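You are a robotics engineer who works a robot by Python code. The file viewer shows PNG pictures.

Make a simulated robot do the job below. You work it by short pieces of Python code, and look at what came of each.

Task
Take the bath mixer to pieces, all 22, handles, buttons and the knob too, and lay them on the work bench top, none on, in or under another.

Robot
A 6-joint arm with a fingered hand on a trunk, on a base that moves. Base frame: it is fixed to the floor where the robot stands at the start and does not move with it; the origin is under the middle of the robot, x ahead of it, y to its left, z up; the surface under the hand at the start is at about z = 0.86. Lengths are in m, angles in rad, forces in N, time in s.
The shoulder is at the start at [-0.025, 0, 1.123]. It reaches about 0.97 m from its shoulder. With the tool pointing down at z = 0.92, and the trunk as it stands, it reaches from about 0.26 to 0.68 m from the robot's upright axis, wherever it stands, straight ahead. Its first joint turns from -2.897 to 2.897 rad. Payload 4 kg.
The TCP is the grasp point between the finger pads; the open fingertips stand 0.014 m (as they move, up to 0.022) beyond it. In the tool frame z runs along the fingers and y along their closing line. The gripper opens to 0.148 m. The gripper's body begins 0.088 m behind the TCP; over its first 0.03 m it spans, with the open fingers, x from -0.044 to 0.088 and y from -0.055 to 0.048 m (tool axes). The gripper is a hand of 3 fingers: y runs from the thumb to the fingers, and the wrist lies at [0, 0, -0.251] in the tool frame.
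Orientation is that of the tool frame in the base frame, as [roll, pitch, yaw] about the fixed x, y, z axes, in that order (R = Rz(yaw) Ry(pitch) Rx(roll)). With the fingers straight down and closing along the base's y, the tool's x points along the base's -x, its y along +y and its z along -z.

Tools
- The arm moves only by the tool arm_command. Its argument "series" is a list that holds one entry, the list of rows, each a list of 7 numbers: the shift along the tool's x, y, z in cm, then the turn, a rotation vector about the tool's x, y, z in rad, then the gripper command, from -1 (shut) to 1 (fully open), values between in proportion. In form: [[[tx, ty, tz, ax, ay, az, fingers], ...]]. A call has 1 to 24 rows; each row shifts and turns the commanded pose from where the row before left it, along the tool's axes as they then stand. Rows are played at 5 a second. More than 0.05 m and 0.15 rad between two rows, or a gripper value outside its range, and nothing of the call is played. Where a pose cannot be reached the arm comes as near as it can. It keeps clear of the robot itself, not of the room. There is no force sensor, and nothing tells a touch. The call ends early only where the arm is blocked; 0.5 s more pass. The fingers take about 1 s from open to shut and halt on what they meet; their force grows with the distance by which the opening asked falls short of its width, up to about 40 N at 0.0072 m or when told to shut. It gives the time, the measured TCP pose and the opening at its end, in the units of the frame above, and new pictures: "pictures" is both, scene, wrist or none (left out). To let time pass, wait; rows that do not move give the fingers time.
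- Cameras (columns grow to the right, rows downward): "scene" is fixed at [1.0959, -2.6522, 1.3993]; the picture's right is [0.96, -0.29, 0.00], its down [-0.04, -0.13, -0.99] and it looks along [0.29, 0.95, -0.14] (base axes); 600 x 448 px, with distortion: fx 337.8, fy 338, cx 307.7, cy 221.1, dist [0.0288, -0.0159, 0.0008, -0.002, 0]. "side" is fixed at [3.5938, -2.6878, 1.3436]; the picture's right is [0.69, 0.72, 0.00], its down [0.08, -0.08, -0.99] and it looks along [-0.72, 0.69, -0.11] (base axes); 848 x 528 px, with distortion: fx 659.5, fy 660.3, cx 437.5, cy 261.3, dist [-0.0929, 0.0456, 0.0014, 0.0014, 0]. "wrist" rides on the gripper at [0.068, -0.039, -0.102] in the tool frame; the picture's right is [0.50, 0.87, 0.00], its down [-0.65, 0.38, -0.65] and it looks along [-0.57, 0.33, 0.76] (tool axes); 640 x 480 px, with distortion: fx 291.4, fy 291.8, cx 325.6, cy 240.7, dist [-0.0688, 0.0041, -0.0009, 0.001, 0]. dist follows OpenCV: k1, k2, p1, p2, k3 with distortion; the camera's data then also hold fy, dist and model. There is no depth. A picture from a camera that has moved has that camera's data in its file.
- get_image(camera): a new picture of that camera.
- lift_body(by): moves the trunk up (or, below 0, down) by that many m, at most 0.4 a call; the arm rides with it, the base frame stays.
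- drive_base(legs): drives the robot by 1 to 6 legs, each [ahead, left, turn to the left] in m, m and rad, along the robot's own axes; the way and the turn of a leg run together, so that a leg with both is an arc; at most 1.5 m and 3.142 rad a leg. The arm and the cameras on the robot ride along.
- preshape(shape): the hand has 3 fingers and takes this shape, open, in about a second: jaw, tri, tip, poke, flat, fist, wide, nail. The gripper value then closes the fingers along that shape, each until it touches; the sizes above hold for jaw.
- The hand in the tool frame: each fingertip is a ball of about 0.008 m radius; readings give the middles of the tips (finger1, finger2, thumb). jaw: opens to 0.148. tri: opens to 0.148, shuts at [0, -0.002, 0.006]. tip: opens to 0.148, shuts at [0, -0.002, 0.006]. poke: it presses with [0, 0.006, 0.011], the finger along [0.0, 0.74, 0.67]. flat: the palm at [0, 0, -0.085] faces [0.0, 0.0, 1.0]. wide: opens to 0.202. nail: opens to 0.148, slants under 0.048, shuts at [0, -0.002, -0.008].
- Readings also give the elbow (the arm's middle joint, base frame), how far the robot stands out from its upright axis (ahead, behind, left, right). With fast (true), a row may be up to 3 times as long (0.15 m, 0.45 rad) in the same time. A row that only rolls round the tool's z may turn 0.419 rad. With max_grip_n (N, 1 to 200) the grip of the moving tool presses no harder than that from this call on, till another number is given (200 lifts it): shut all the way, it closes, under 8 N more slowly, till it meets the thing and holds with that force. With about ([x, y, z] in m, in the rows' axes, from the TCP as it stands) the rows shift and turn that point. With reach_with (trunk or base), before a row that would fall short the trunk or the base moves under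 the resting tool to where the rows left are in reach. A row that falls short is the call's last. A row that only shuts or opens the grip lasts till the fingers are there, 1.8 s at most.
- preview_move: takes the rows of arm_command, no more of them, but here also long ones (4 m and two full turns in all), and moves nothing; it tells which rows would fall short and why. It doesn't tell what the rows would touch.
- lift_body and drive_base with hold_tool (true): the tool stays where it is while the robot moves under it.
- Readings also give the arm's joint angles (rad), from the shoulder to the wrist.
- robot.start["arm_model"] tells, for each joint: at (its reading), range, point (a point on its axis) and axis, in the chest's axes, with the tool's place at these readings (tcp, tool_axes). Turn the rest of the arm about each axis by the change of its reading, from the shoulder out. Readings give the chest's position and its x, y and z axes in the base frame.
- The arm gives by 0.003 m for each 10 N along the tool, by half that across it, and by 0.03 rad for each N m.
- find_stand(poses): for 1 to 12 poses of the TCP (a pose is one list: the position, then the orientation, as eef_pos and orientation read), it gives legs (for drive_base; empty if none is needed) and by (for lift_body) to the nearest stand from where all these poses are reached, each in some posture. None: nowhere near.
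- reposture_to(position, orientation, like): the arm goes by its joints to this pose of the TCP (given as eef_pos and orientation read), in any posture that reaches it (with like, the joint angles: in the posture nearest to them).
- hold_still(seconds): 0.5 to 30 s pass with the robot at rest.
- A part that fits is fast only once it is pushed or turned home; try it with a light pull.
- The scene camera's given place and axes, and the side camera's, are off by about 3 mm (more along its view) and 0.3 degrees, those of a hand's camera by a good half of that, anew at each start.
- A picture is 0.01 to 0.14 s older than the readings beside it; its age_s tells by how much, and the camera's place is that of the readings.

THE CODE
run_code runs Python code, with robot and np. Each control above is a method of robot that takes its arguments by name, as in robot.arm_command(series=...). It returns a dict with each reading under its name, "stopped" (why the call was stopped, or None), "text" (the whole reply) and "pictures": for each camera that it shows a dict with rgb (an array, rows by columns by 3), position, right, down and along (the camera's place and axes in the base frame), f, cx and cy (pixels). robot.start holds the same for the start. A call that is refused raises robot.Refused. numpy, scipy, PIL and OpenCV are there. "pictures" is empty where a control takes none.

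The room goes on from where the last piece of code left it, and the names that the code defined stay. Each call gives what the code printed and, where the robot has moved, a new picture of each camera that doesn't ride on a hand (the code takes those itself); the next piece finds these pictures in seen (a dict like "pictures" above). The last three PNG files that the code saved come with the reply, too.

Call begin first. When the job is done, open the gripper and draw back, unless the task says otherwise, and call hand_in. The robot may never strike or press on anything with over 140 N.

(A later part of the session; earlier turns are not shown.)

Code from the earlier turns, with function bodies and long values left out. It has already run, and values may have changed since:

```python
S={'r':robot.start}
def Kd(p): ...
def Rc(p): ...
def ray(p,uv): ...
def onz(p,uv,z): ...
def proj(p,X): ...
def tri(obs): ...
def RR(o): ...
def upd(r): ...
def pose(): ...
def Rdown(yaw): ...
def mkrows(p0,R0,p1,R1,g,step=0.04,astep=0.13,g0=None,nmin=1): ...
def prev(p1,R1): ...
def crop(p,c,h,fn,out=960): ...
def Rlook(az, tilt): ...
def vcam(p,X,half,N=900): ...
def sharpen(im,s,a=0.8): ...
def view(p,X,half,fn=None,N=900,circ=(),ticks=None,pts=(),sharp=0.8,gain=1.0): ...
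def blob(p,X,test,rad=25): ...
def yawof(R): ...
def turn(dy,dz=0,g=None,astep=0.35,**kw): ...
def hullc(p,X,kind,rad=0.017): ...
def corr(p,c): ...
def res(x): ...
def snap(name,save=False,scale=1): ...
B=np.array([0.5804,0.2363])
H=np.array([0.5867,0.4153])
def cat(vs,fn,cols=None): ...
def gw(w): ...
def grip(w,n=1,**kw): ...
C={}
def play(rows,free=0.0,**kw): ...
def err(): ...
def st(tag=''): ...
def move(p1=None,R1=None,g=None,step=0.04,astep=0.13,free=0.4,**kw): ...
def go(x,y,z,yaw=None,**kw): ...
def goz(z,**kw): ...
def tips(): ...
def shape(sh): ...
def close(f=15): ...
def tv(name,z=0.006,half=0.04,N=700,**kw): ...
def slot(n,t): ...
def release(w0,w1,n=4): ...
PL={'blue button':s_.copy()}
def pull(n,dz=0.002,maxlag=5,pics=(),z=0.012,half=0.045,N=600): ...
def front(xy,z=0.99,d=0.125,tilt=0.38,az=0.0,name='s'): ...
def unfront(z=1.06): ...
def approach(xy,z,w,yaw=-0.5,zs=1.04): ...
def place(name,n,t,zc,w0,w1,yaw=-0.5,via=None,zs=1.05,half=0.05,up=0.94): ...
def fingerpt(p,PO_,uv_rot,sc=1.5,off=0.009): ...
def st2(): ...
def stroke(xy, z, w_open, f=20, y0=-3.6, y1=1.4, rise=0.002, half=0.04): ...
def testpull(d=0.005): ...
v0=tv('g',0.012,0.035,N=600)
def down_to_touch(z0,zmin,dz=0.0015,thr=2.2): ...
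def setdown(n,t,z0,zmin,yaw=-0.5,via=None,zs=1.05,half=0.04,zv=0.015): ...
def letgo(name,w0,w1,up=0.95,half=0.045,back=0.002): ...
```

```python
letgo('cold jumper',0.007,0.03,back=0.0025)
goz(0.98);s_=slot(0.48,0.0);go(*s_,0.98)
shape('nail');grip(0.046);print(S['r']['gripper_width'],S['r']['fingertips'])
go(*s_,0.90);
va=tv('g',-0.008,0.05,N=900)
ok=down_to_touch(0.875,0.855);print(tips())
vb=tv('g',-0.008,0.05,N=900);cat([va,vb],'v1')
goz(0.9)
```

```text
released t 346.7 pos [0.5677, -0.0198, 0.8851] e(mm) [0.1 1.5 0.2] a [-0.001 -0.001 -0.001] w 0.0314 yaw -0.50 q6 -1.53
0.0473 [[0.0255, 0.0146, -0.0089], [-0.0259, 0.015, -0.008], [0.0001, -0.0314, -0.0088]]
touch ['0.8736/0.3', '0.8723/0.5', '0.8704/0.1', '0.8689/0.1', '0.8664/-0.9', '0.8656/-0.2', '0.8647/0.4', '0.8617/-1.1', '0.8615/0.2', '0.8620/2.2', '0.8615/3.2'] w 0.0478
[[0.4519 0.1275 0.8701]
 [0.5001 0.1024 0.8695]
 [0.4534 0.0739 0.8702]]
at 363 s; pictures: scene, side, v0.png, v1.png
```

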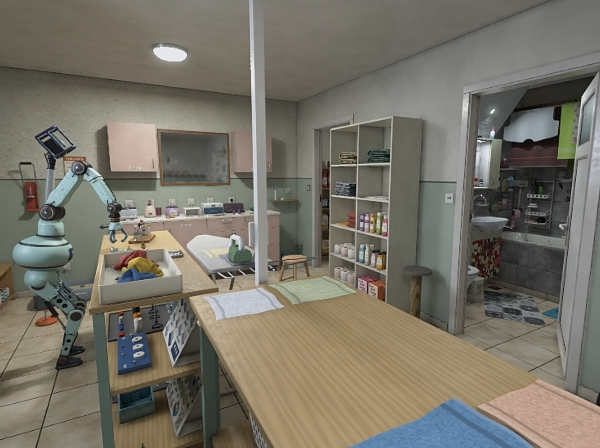

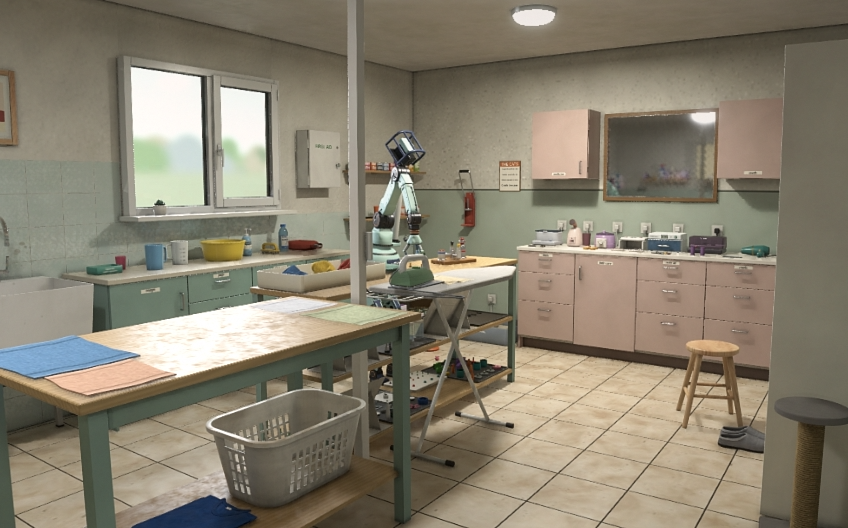

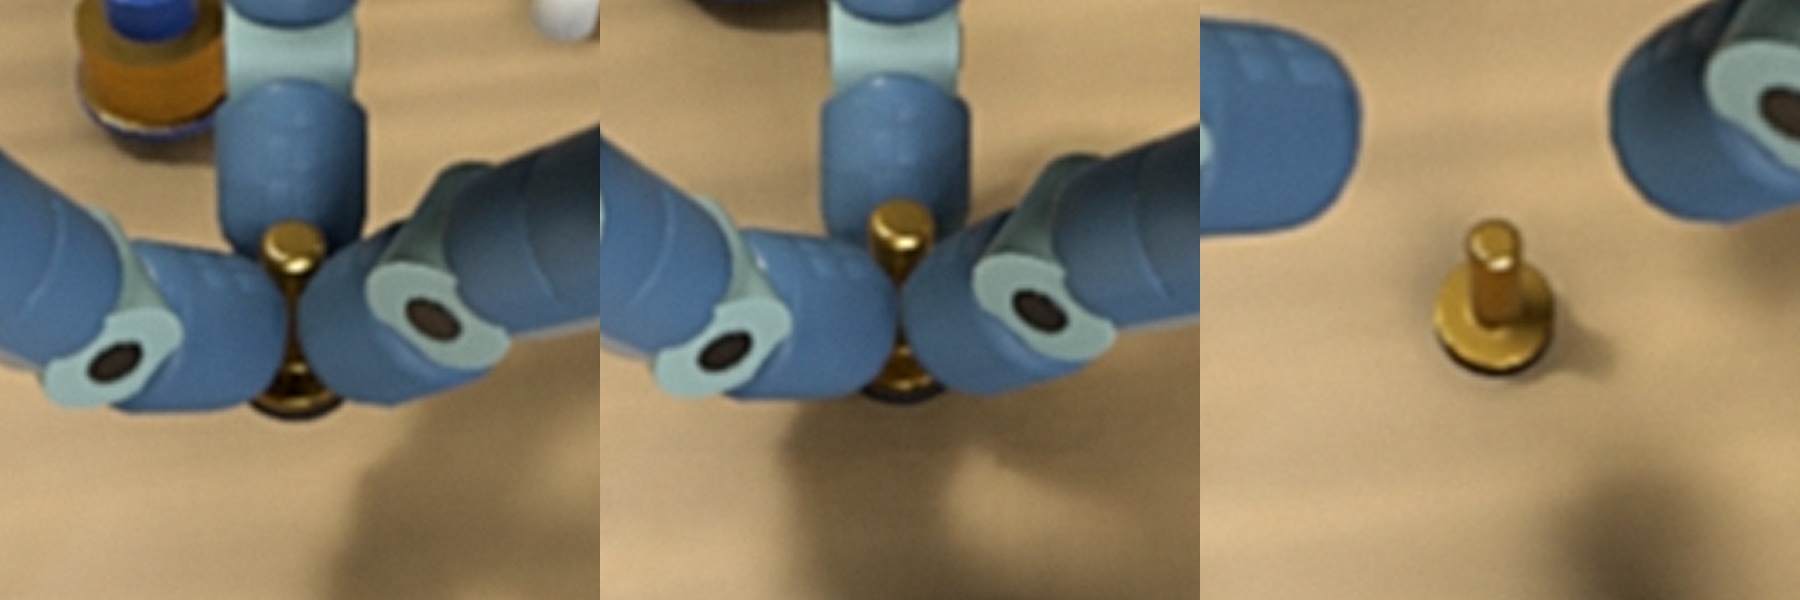

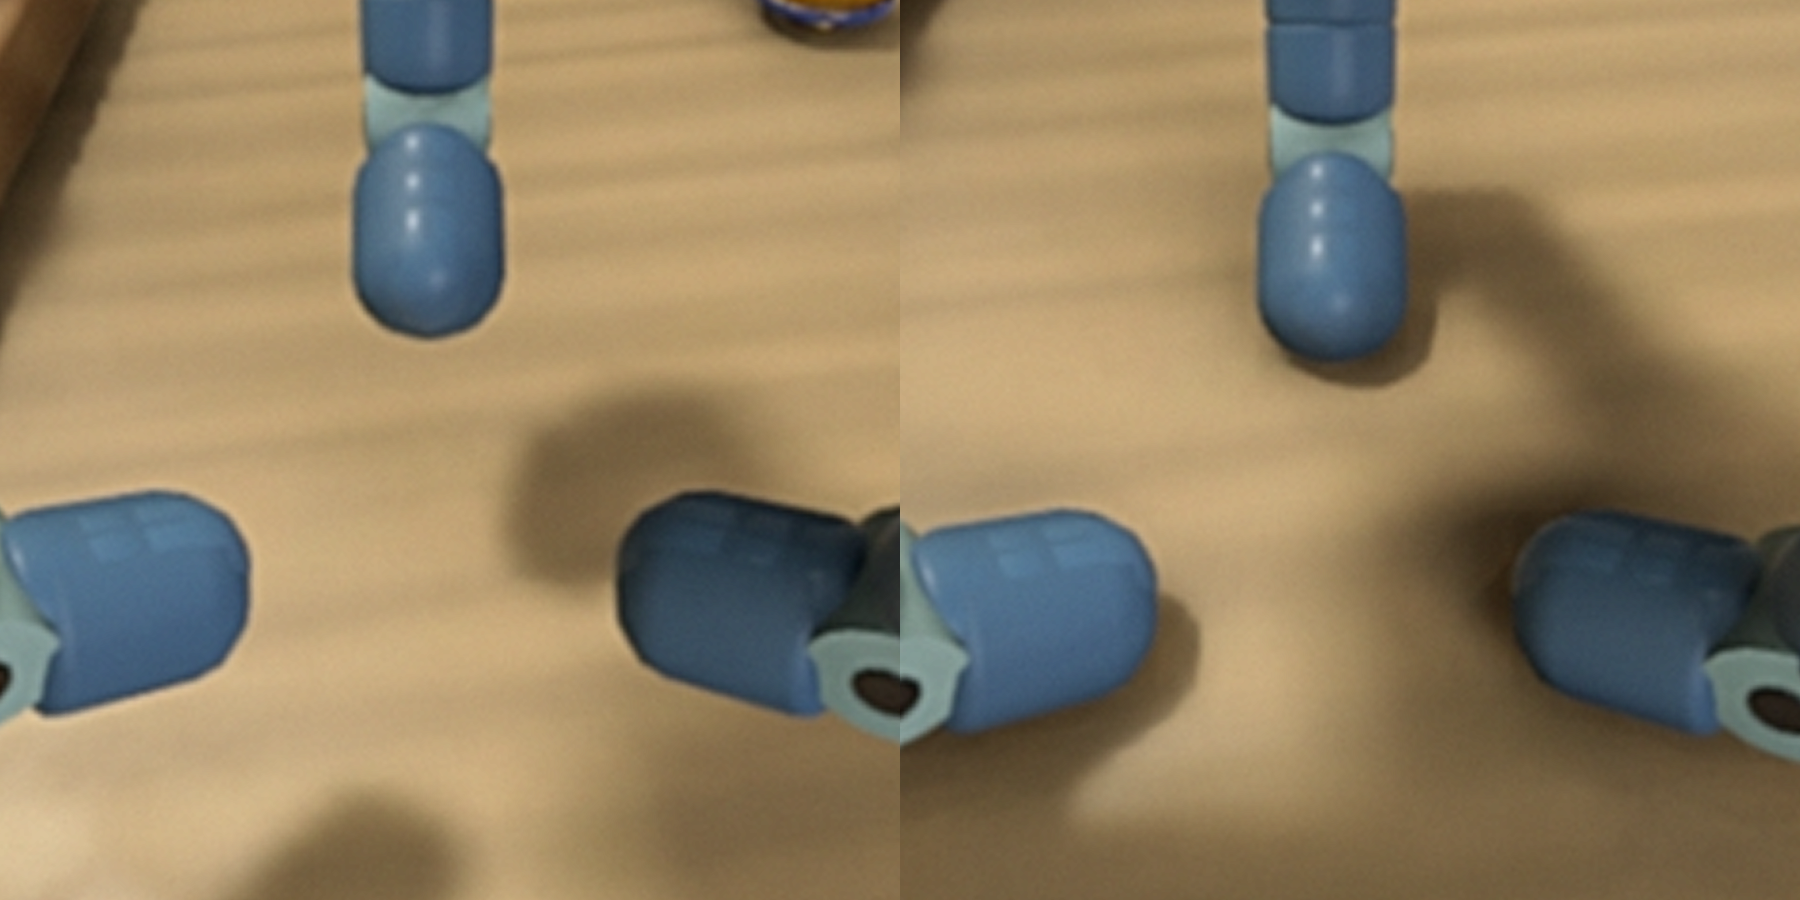

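```python
goz(1.0);go(*B,1.0,-0.3);go(*B,0.965,step=0.02);go(*B,0.952,step=0.01);go(*B,0.9425,step=0.005,free=0);st();print(tips())
va=tv('g',-0.003,0.04,N=600)
close(4);print(tips())
vb=tv('g',-0.003,0.04,N=600);cat([va,vb],'v0')
pull(4,dz=0.002,maxlag=3.5,pics=(0,1,3),z=-0.003,half=0.04)
```

```text
t 368.3 pos [0.5808, 0.2352, 0.9437] e(mm) [ 0.4 -1.1  1.2] a [-0.     0.004  0.001] w 0.0477 yaw -0.30 q6 -1.19
[[0.5591 0.2573 0.9523]
 [0.6121 0.2416 0.9514]
 [0.5716 0.2052 0.9526]]
closed t 369.0 pos [0.5807, 0.235, 0.9439] e(mm) [ 0.3 -1.3  1.4] a [-0.     0.004  0.001] w 0.0397 yaw -0.30 q6 -1.19
  tips [[24.2, 14.0, -7.7], [-23.5, 14.1, -7.5], [-0.3, -28.2, -8.3]]
[[0.5617 0.2555 0.9517]
 [0.6073 0.2416 0.9513]
 [0.5728 0.2079 0.9522]]
  cmd 0.9445 e [ 0.3 -1.3 -0.4] w 0.0397 [[24.2, 14.0, -7.7], [-23.5, 14.1, -7.5], [-0.3, -28.2, -8.3]]
  cmd 0.9465 e [-0.8 -0.5  0. ] w 0.0344 [[20.3, 12.0, -9.1], [-20.8, 11.7, -8.5], [-0.1, -24.5, -8.0]]
  cmd 0.9485 e [-0.7 -0.3 -0.7] w 0.0327 [[20.3, 12.0, -9.1], [-20.8, 11.7, -8.5], [-0.1, -24.5, -8.0]]
  cmd 0.9505 e [-2.2 -0.7 -1.7] w 0.0328 [[20.3, 12.0, -9.1], [-19.9, 12.5, -9.3], [-0.1, -24.5, -8.0]]
at 372 s; pictures: scene, side, v0.png, v1.png
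```

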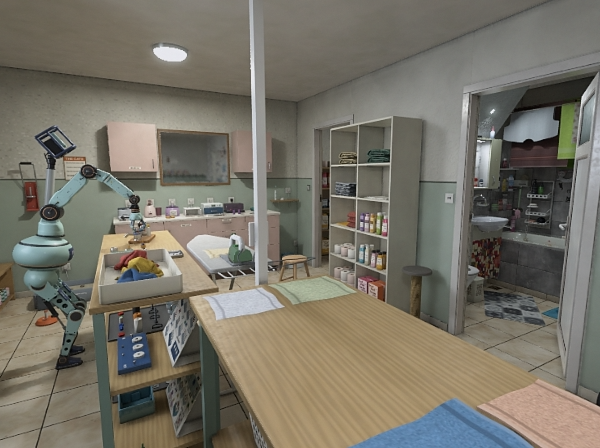

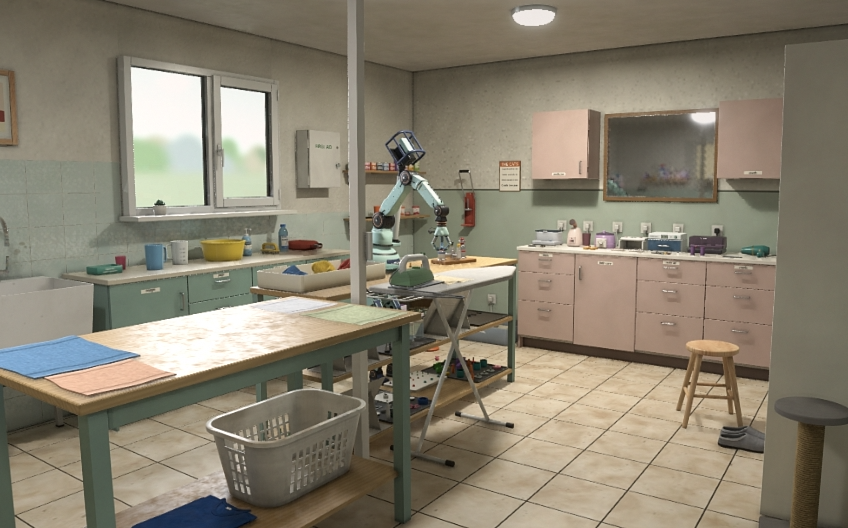

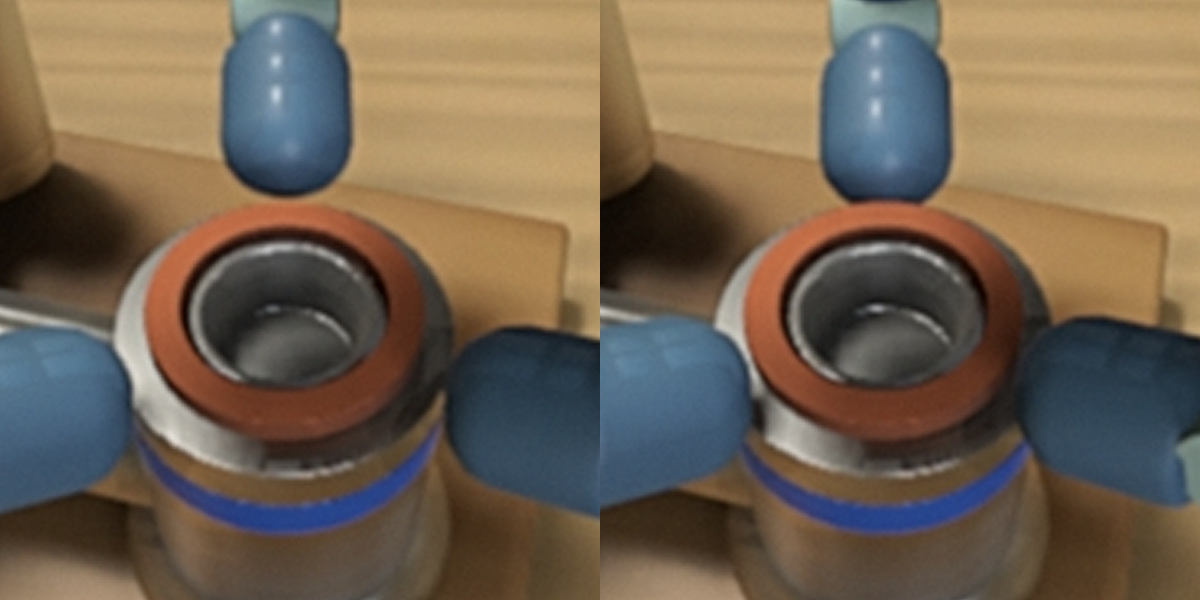

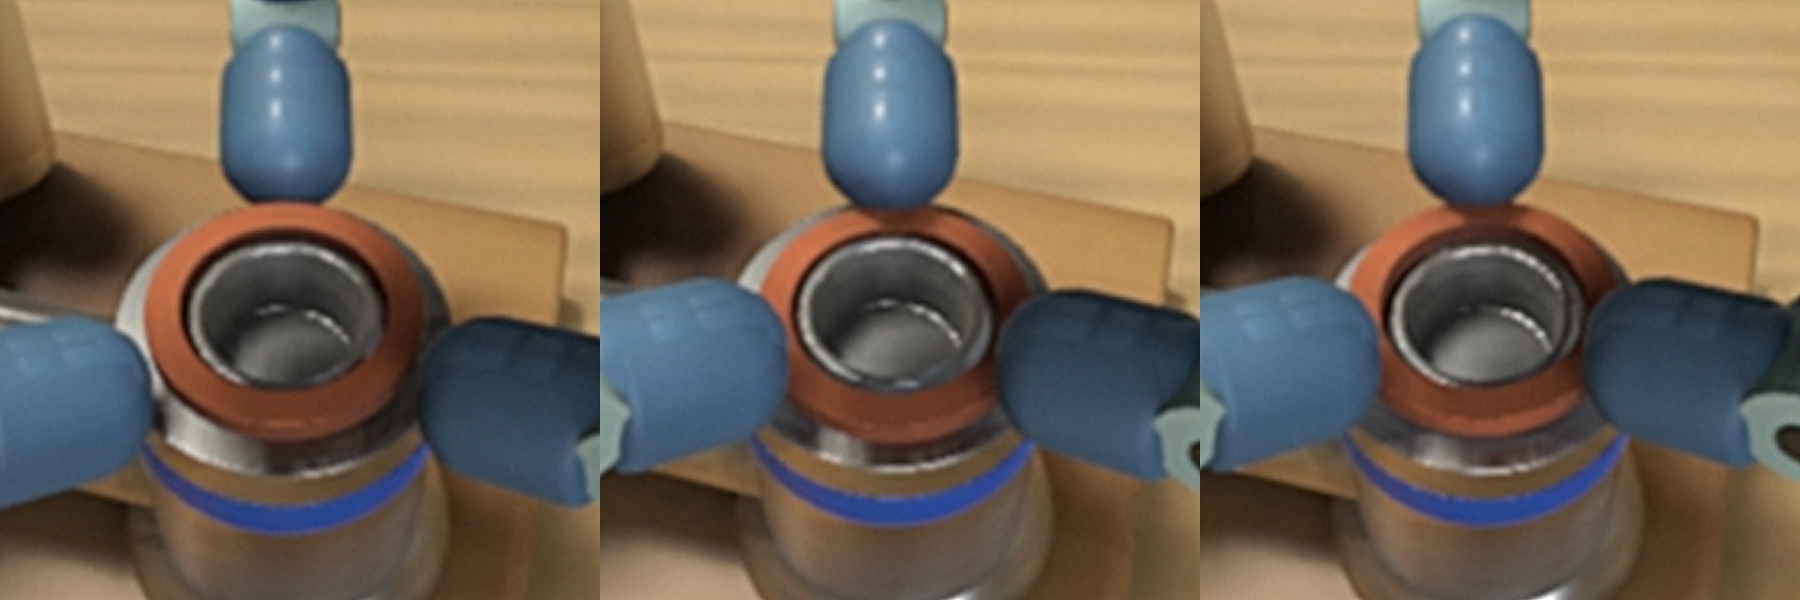

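```python
pull(4,dz=0.004,maxlag=4.5,pics=(0,1,3),z=0.003,half=0.04)
```

```text
cmd 0.9545 e [-2.9  0.4 -0.7] w 0.0327 [[20.3, 12.0, -9.1], [-19.9, 12.5, -9.3], [-0.1, -24.5, -8.0]]
  cmd 0.9585 e [-1.4 -0.4  0.2] w 0.0326 [[20.3, 12.0, -9.1], [-19.9, 12.5, -9.3], [-0.1, -24.5, -8.0]]
  cmd 0.9625 e [-1.9 -0.3  0.1] w 0.0329 [[20.3, 12.0, -9.1], [-19.9, 12.5, -9.3], [-0.1, -24.5, -8.0]]
  cmd 0.9665 e [-1.4 -0.2  0.3] w 0.0329 [[20.3, 12.0, -9.1], [-19.9, 12.5, -9.3], [-0.1, -24.5, -8.0]]
at 374 s; pictures: scene, side, v1.png
```

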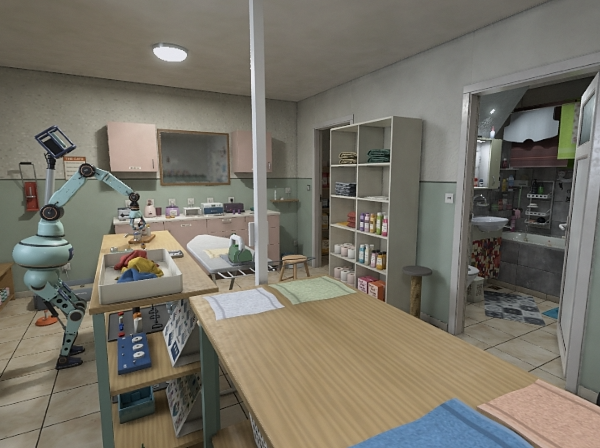

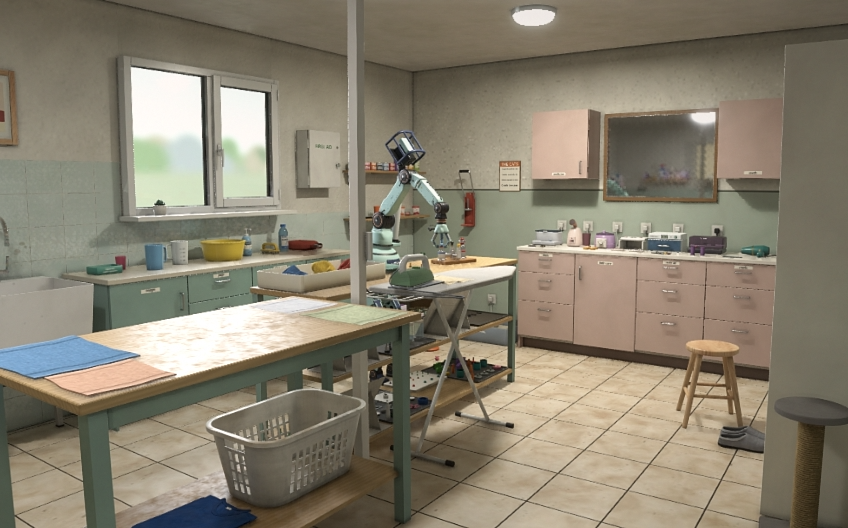

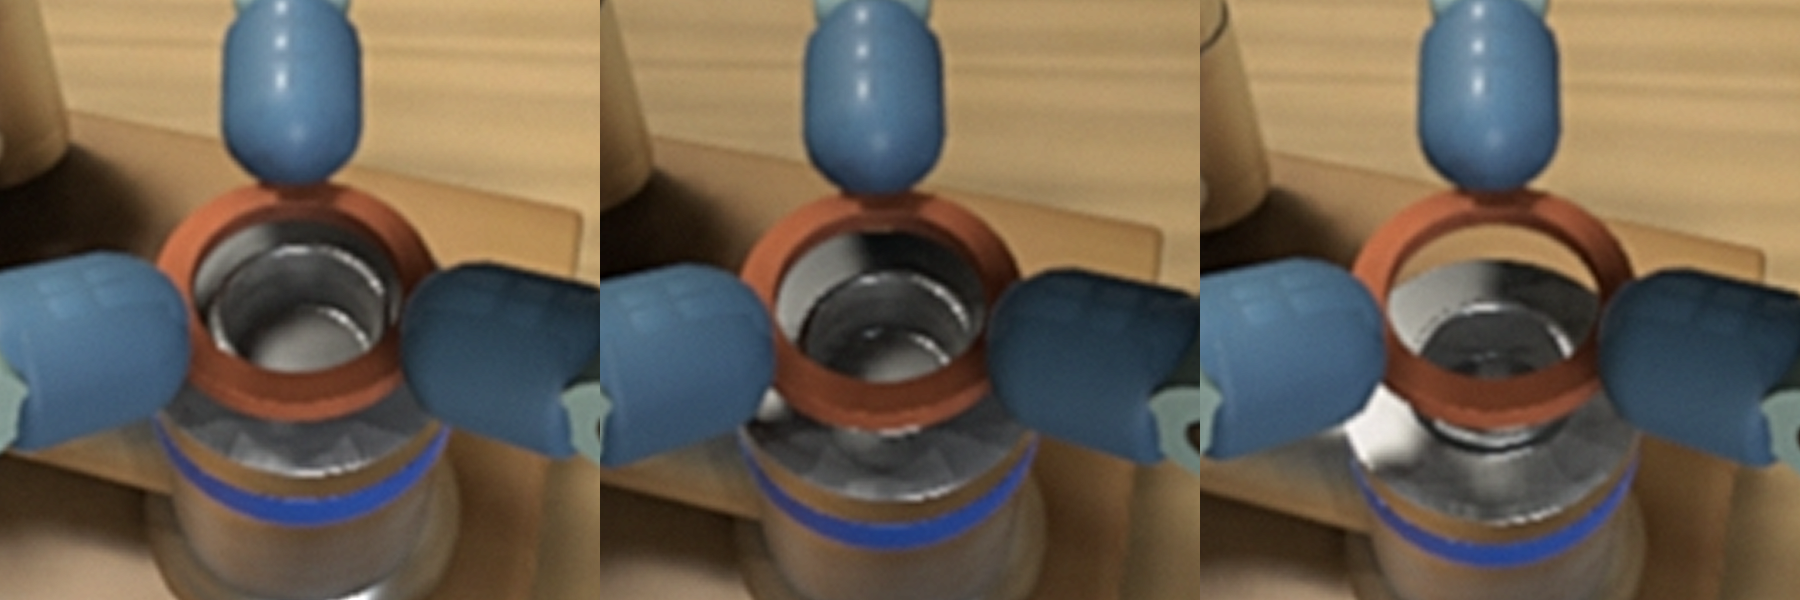

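```python
goz(1.0,step=0.008)
s_=S['slot']=slot(0.46,-0.06)
go(0.55,0.12,1.0,step=0.015);go(*s_,0.95,-0.5,step=0.015);go(*s_,0.89,step=0.015)
S['va']=tv('g',0.0,0.04,N=600)
ok=down_to_touch(0.869,0.857)
S['vb']=tv('g',0.0,0.04,N=600)
if ok: letgo('cold washer',0.034,0.047,back=0.003)
else: cat([S['va'],S['vb']],'v0')
```

```text
touch ['0.8685/0.3', '0.8674/0.7', '0.8657/0.5', '0.8643/0.6', '0.8633/1.1', '0.8624/1.7', '0.8605/1.3', '0.8601/2.4', '0.8600/3.8'] w 0.0343
released t 389.4 pos [0.4616, 0.0402, 0.8603] e(mm) [0.4 2.  1.1] a [ 0.    -0.001  0.001] w 0.0481 yaw -0.50 q6 -1.58
at 391 s; pictures: scene, side, v0.png
```

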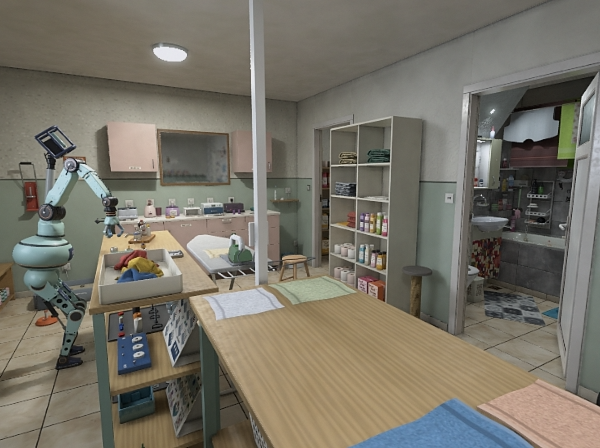

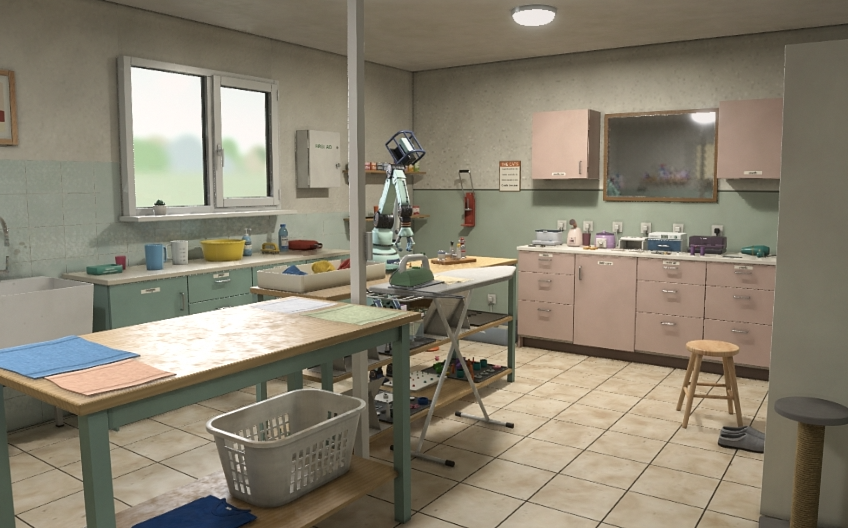

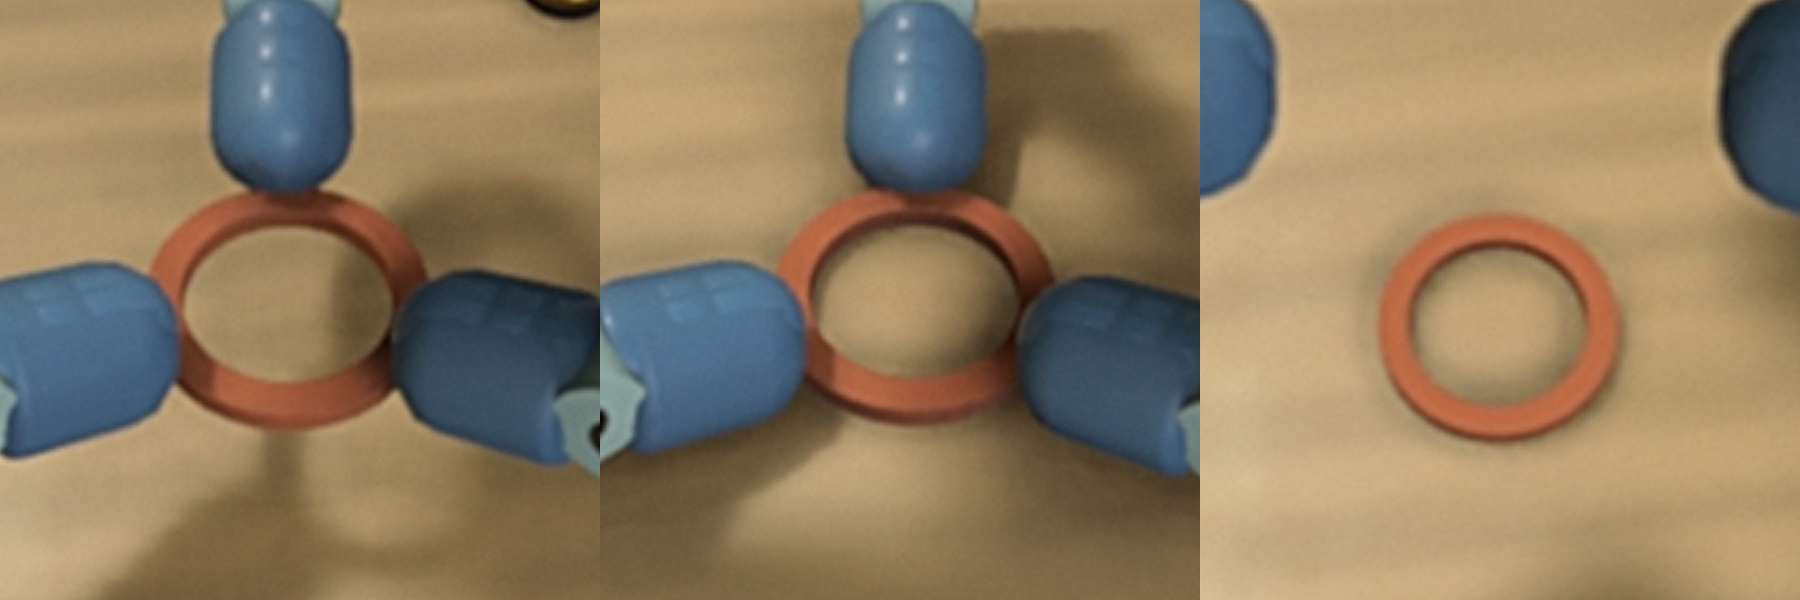

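```python
goz(1.05);shape('tip');grip(0.07)
go(B[0]+0.04,B[1],1.05);go(B[0]+0.04,B[1],1.0)
p=snap('h2');v1=view(p,[*B,0.94],0.035,N=700,circ=[(*B,0.943,0.023)],gain=1.2)
goz(1.06);go(*H,1.06,-0.5);grip(0.04);go(*H,1.04);st()
p=snap('h3');v2=view(p,[*H,1.0],0.04,N=700,circ=[(*H,1.015,0.0105)])
cat([v1,v2],'v1')
```

```text
big err [ 0.0038 -0.0035 -0.002 ] [-0.0016  0.001  -0.0004]
 t 403.2 pos [0.5884, 0.4131, 1.0379] e(mm) [ 1.  -1.3 -1.3] a [ 0.002 -0.001  0.   ] w 0.0403 yaw -0.50 q6 -0.64
at 403 s; pictures: scene, side, v1.png
```

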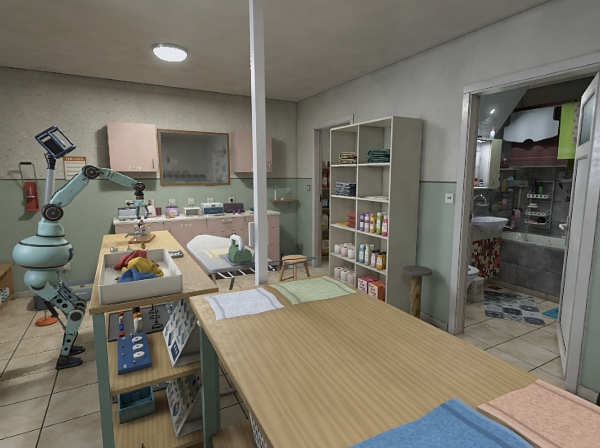

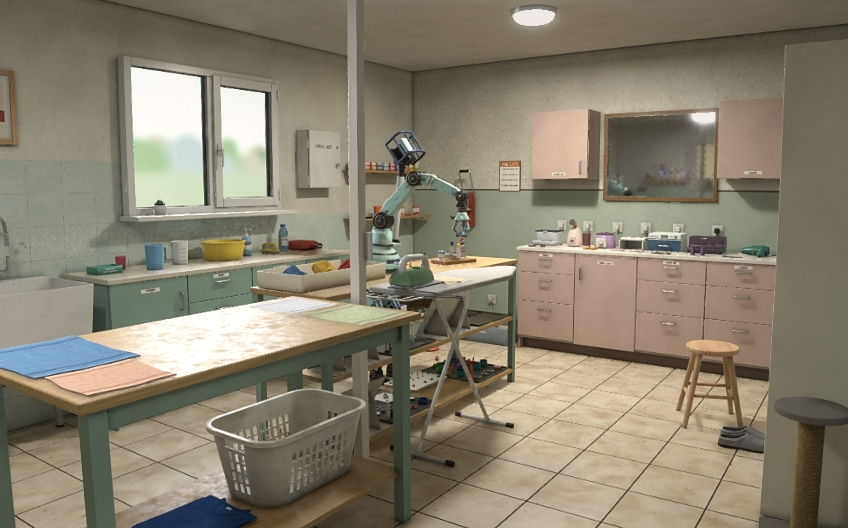

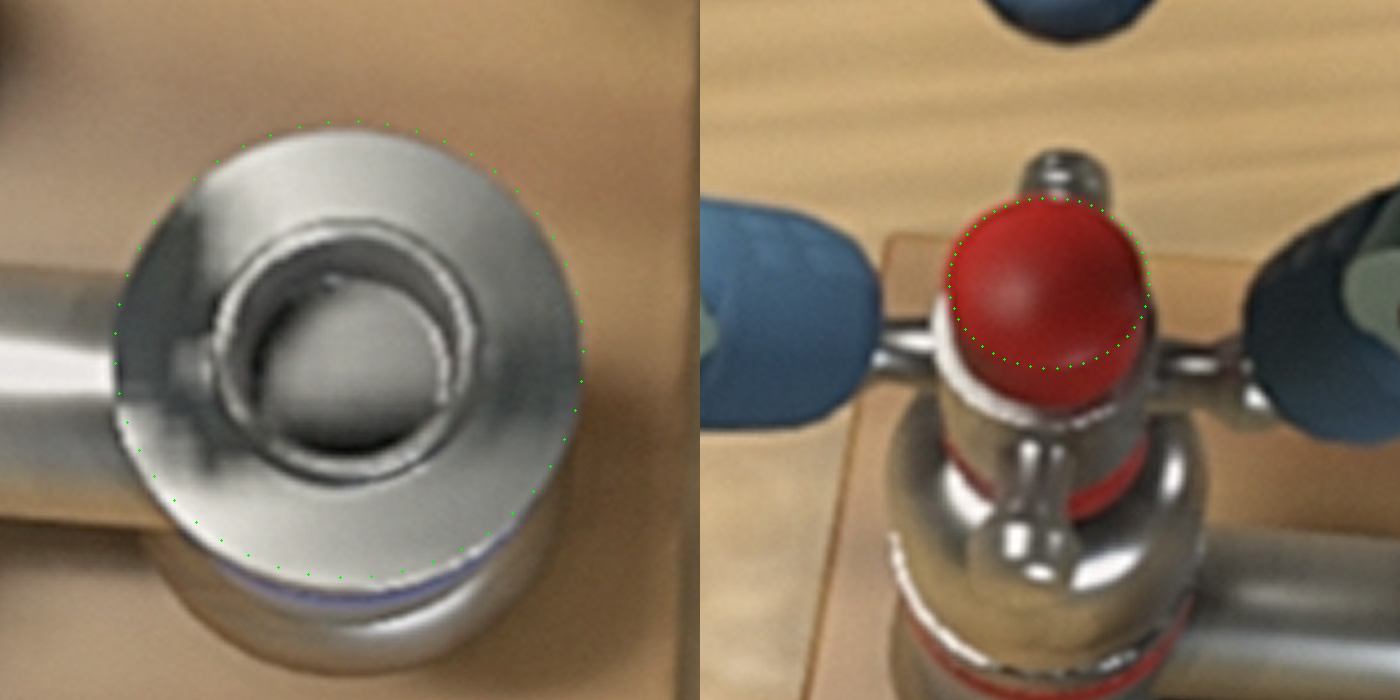

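```python
H=np.array([0.5867,0.4158])
go(*H,1.028,-0.3,step=0.01);go(*H,1.022,step=0.01);go(*H,1.0165,step=0.01,free=0);st()
close(7);close(12)
pull(6,dz=0.002,maxlag=5,pics=(1,3,5),z=0.012,half=0.04)
```

```text
t 405.1 pos [0.5883, 0.4169, 1.0173] e(mm) [1.6 1.1 0.8] a [ 0.002 -0.    -0.001] w 0.0403 yaw -0.30 q6 -0.83
closed t 406.2 pos [0.5873, 0.4168, 1.0189] e(mm) [0.6 1.  2.4] a [ 0.002 -0.006 -0.001] w 0.0193 yaw -0.30 q6 -0.83
  tips [[15.0, 8.6, 5.8], [-20.3, 11.6, 9.0], [-0.3, -19.0, 5.4]]
closed t 406.9 pos [0.5886, 0.418, 1.0206] e(mm) [1.9 2.2 4.1] a [ 0.    -0.011  0.002] w 0.0202 yaw -0.30 q6 -0.83
  tips [[15.9, 8.5, 6.1], [-18.9, 12.0, 8.7], [-0.3, -19.0, 5.4]]
  cmd 1.0185 e [ 1.1  0.4 -0.2] w 0.0186 [[13.6, 7.7, 5.1], [-14.1, 8.2, 7.1], [0.2, -16.0, 5.2]]
  cmd 1.0205 e [ 1.   0.6 -1.9] w 0.0185 [[13.6, 7.7, 5.1], [-14.1, 8.2, 7.1], [0.4, -17.0, 4.7]]
  cmd 1.0225 e [-0.3 -0.5  1.5] w 0.0186 [[13.6, 7.7, 5.1], [-13.1, 7.2, 7.4], [0.4, -17.0, 4.7]]
  cmd 1.0245 e [ 0.3  0.  -0.8] w 0.0185 [[13.6, 7.7, 5.1], [-13.1, 7.2, 7.4], [0.4, -17.0, 4.7]]
  cmd 1.0265 e [ 0.5 -0.3 -0.2] w 0.0185 [[13.6, 7.7, 5.1], [-13.1, 7.2, 7.4], [0.4, -17.0, 4.7]]
  cmd 1.0285 e [ 0.4  0.1 -0.2] w 0.0186 [[13.6, 7.7, 5.1], [-13.1, 7.2, 7.4], [0.4, -17.0, 4.7]]
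at 411 s; pictures: scene, side, v1.png
```

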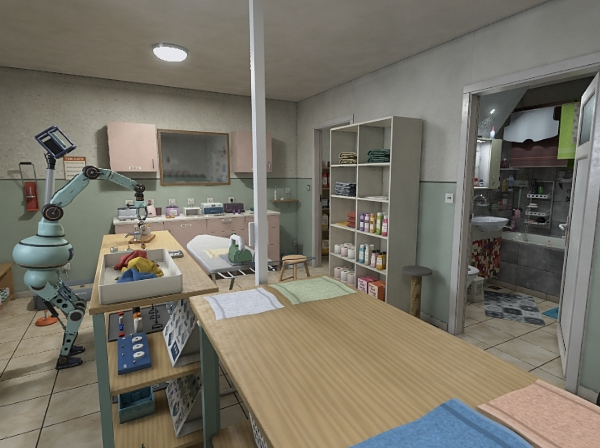

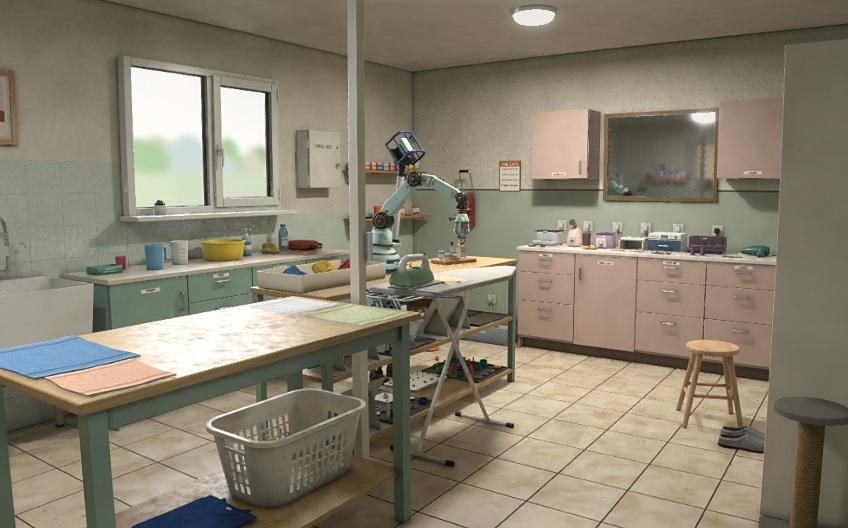

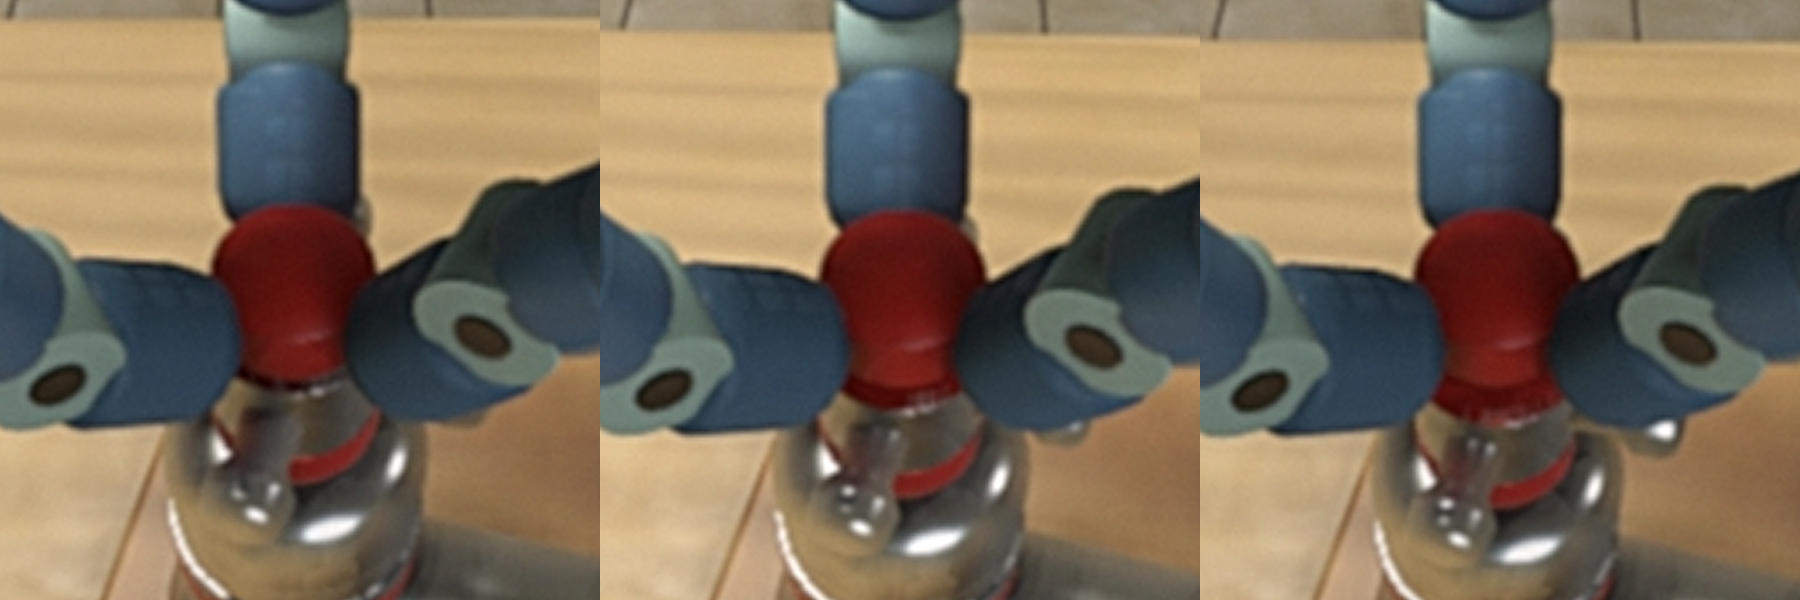

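```python
goz(1.05,step=0.008)
ok=setdown(0.47,0.52,0.881,0.870,yaw=-0.1,via=(0.45,0.53))
if ok:
    letgo('red button',0.019,0.042,back=0.0035)
    goz(1.05);go(*H,1.05,-0.5);grip(0.075);go(*H,1.04);st()
    p=snap('h1');v2=view(p,[*H,0.995],0.04,'v1',N=700,circ=[(*H,1.003,0.0125)])
```

```text
touch ['0.8809/1.4', '0.8785/0.5', '0.8782/1.7', '0.8767/1.7', '0.8765/3.0', '0.8749/2.9', '0.8748/4.3'] w 0.0192
released t 423.5 pos [0.3502, 0.608, 0.8742] e(mm) [ 0.2 -0.2  0.2] a [ 0.002 -0.005  0.002] w 0.0395 yaw -0.10 q6 -0.37
 t 430.1 pos [0.5872, 0.4145, 1.0399] e(mm) [ 0.3 -0.8 -0.1] a [ 0.002 -0.003  0.001] w 0.0744 yaw -0.50 q6 -0.64
at 430 s; pictures: scene, side, v0.png, v1.png
```

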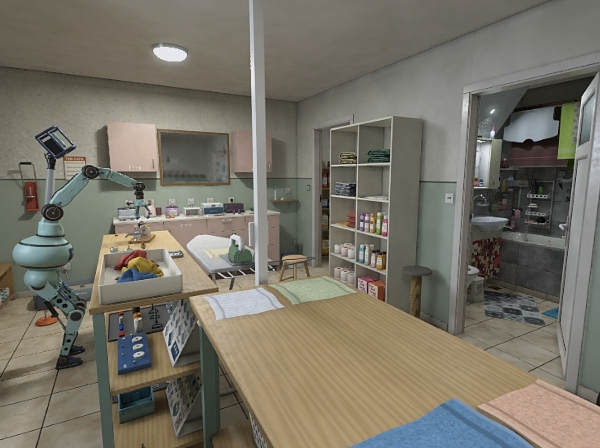

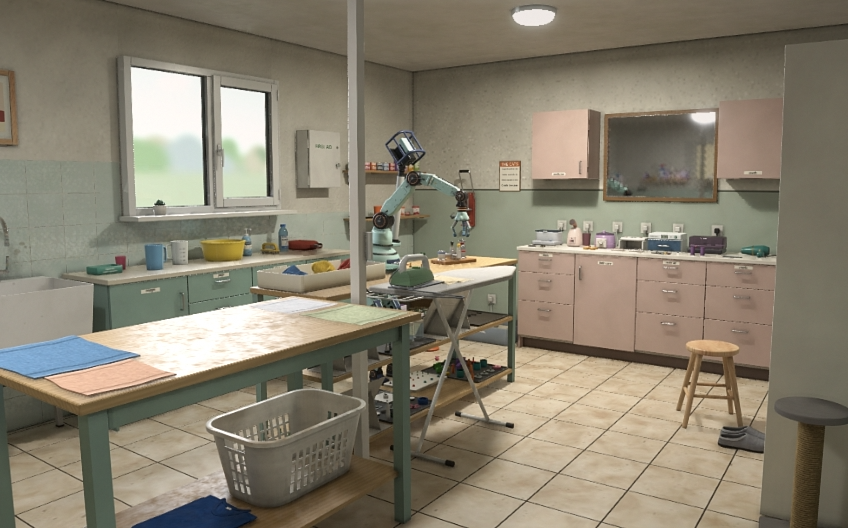

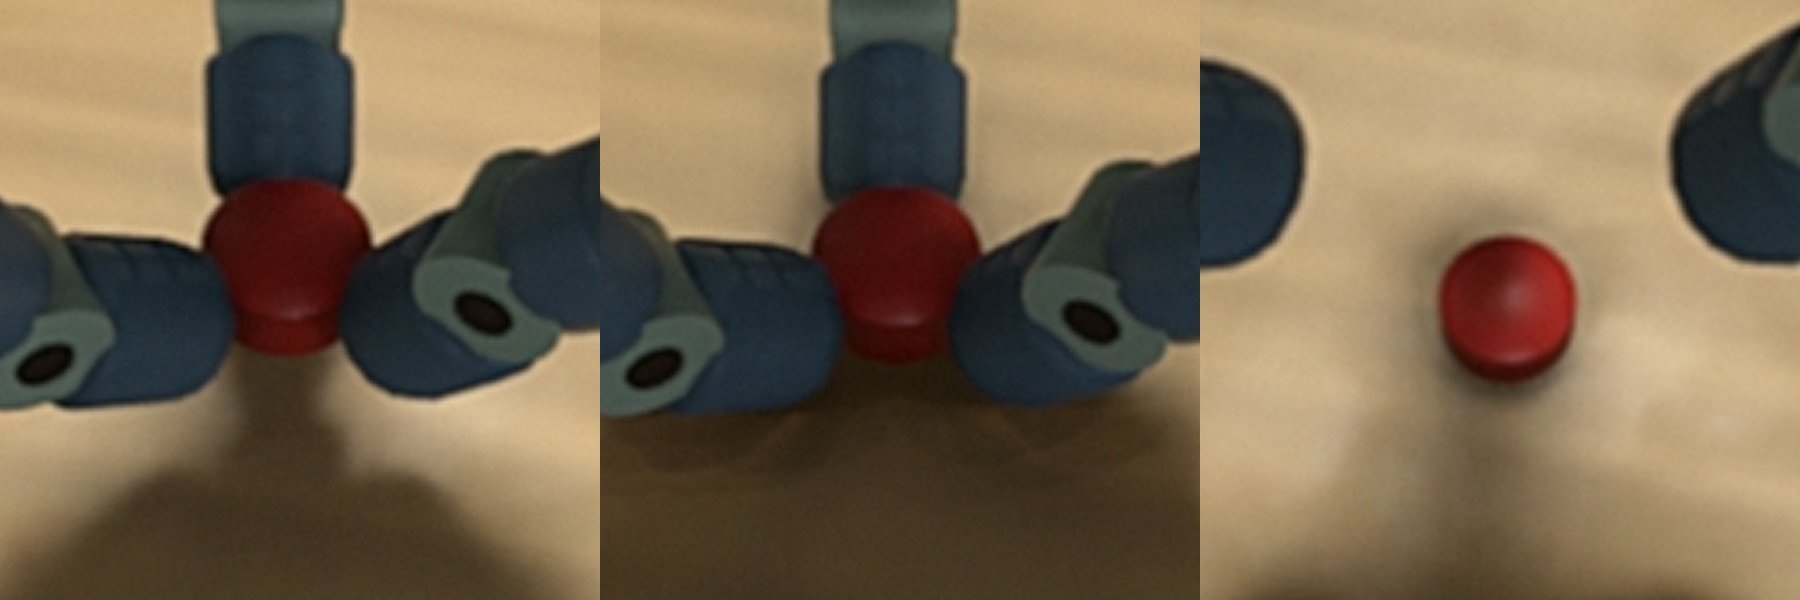

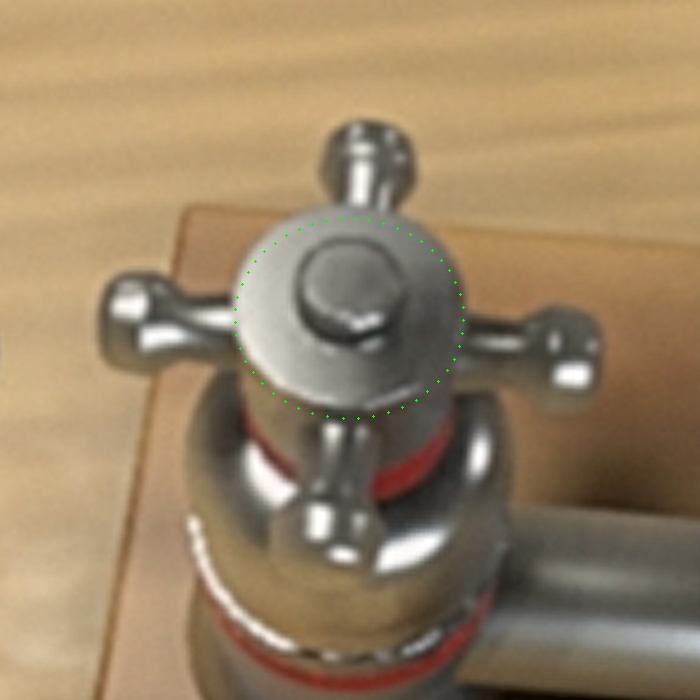

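```python
q=onz(v2,[[369,166],[144,321],[558,358],[325,532]],0.996);d=q[:,:2]-q.mean(0)[:2];print(q.mean(0),onz(v2,[349,309],1.003))
a=np.mean((np.arctan2(d[:,1],d[:,0])+np.pi/4)%(np.pi/2)-np.pi/4);print(a)
ga=a+np.pi/4;yaw=ga-np.radians(30)
G=H+[0.0004,0]+0.0055*np.array([np.cos(ga),np.sin(ga)])
go(*G,1.03,yaw);go(*G,1.015,step=0.01);go(*G,0.997,step=0.01,free=0);st()
close(7);va=tv('g',0.006,0.05,N=600);close(22);vb=tv('g',0.006,0.05,N=600);cat([va,vb],'v0')
vs=[];mx=0
for i in range(6):
    goz(C['p'][2]+0.002);st2();e=err()[0][2];vs.append(tv('g',0.006,0.05,N=600))
    if mx<-2.5 and e>-1: close(10);break
    mx=min(mx,e)
cat(vs[-3:],'v1')
```

```text
[0.5876 0.4159 0.996 ] [0.5875 0.4159 1.003 ]
-0.04854924845030406
 t 433.4 pos [0.5913, 0.4199, 0.9954] e(mm) [ 0.1  0.4 -1.6] a [ 0.006  0.003 -0.001] w 0.0744 yaw 0.21 q6 -1.34
closed t 435.1 pos [0.5904, 0.4187, 0.9959] e(mm) [-0.8 -0.8 -1.1] a [ 0.004  0.001 -0.   ] w 0.0331 yaw 0.21 q6 -1.34
  tips [[23.0, 15.9, 7.5], [-21.9, 13.4, 5.8], [-0.1, -27.9, 7.3]]
closed t 435.8 pos [0.5918, 0.4175, 0.9965] e(mm) [ 0.6 -2.  -0.5] a [0.004 0.001 0.002] w 0.0205 yaw 0.21 q6 -1.35
  tips [[19.9, 14.6, 8.0], [-13.9, 7.5, 5.4], [0.0, -25.2, 8.6]]
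yaw 0.21 z 0.9967 cmd 0.9990 e [ 1.9 -0.6 -2.3] ayaw -0.000 w 0.0116 [[17.0, 13.5, 7.1], [-11.5, 7.0, 5.8], [0.0, -18.1, 9.3]]
yaw 0.21 z 0.9967 cmd 1.0010 e [ 1.2 -1.6 -4.3] ayaw 0.002 w 0.0129 [[16.4, 12.8, 7.0], [-10.8, 5.9, 5.3], [0.6, -16.6, 7.6]]
yaw 0.21 z 0.9970 cmd 1.0030 e [ 0.7 -1.5 -6. ] ayaw 0.001 w 0.0128 [[16.4, 12.8, 7.0], [-10.3, 5.9, 4.6], [0.6, -16.6, 7.6]]
yaw 0.21 z 1.0053 cmd 1.0050 e [-0.5 -0.6  0.3] ayaw -0.002 w 0.0134 [[17.3, 13.1, 7.2], [-10.3, 5.9, 4.6], [0.6, -16.6, 7.6]]
closed t 439.6 pos [0.5908, 0.419, 1.0055] e(mm) [-0.4 -0.5  0.5] a [ 0.005  0.001 -0.002] w 0.0134 yaw 0.21 q6 -1.34
  tips [[18.9, 12.4, 6.9], [-9.7, 6.7, 5.0], [0.6, -16.6, 7.6]]
at 440 s; pictures: scene, side, v0.png, v1.png
```

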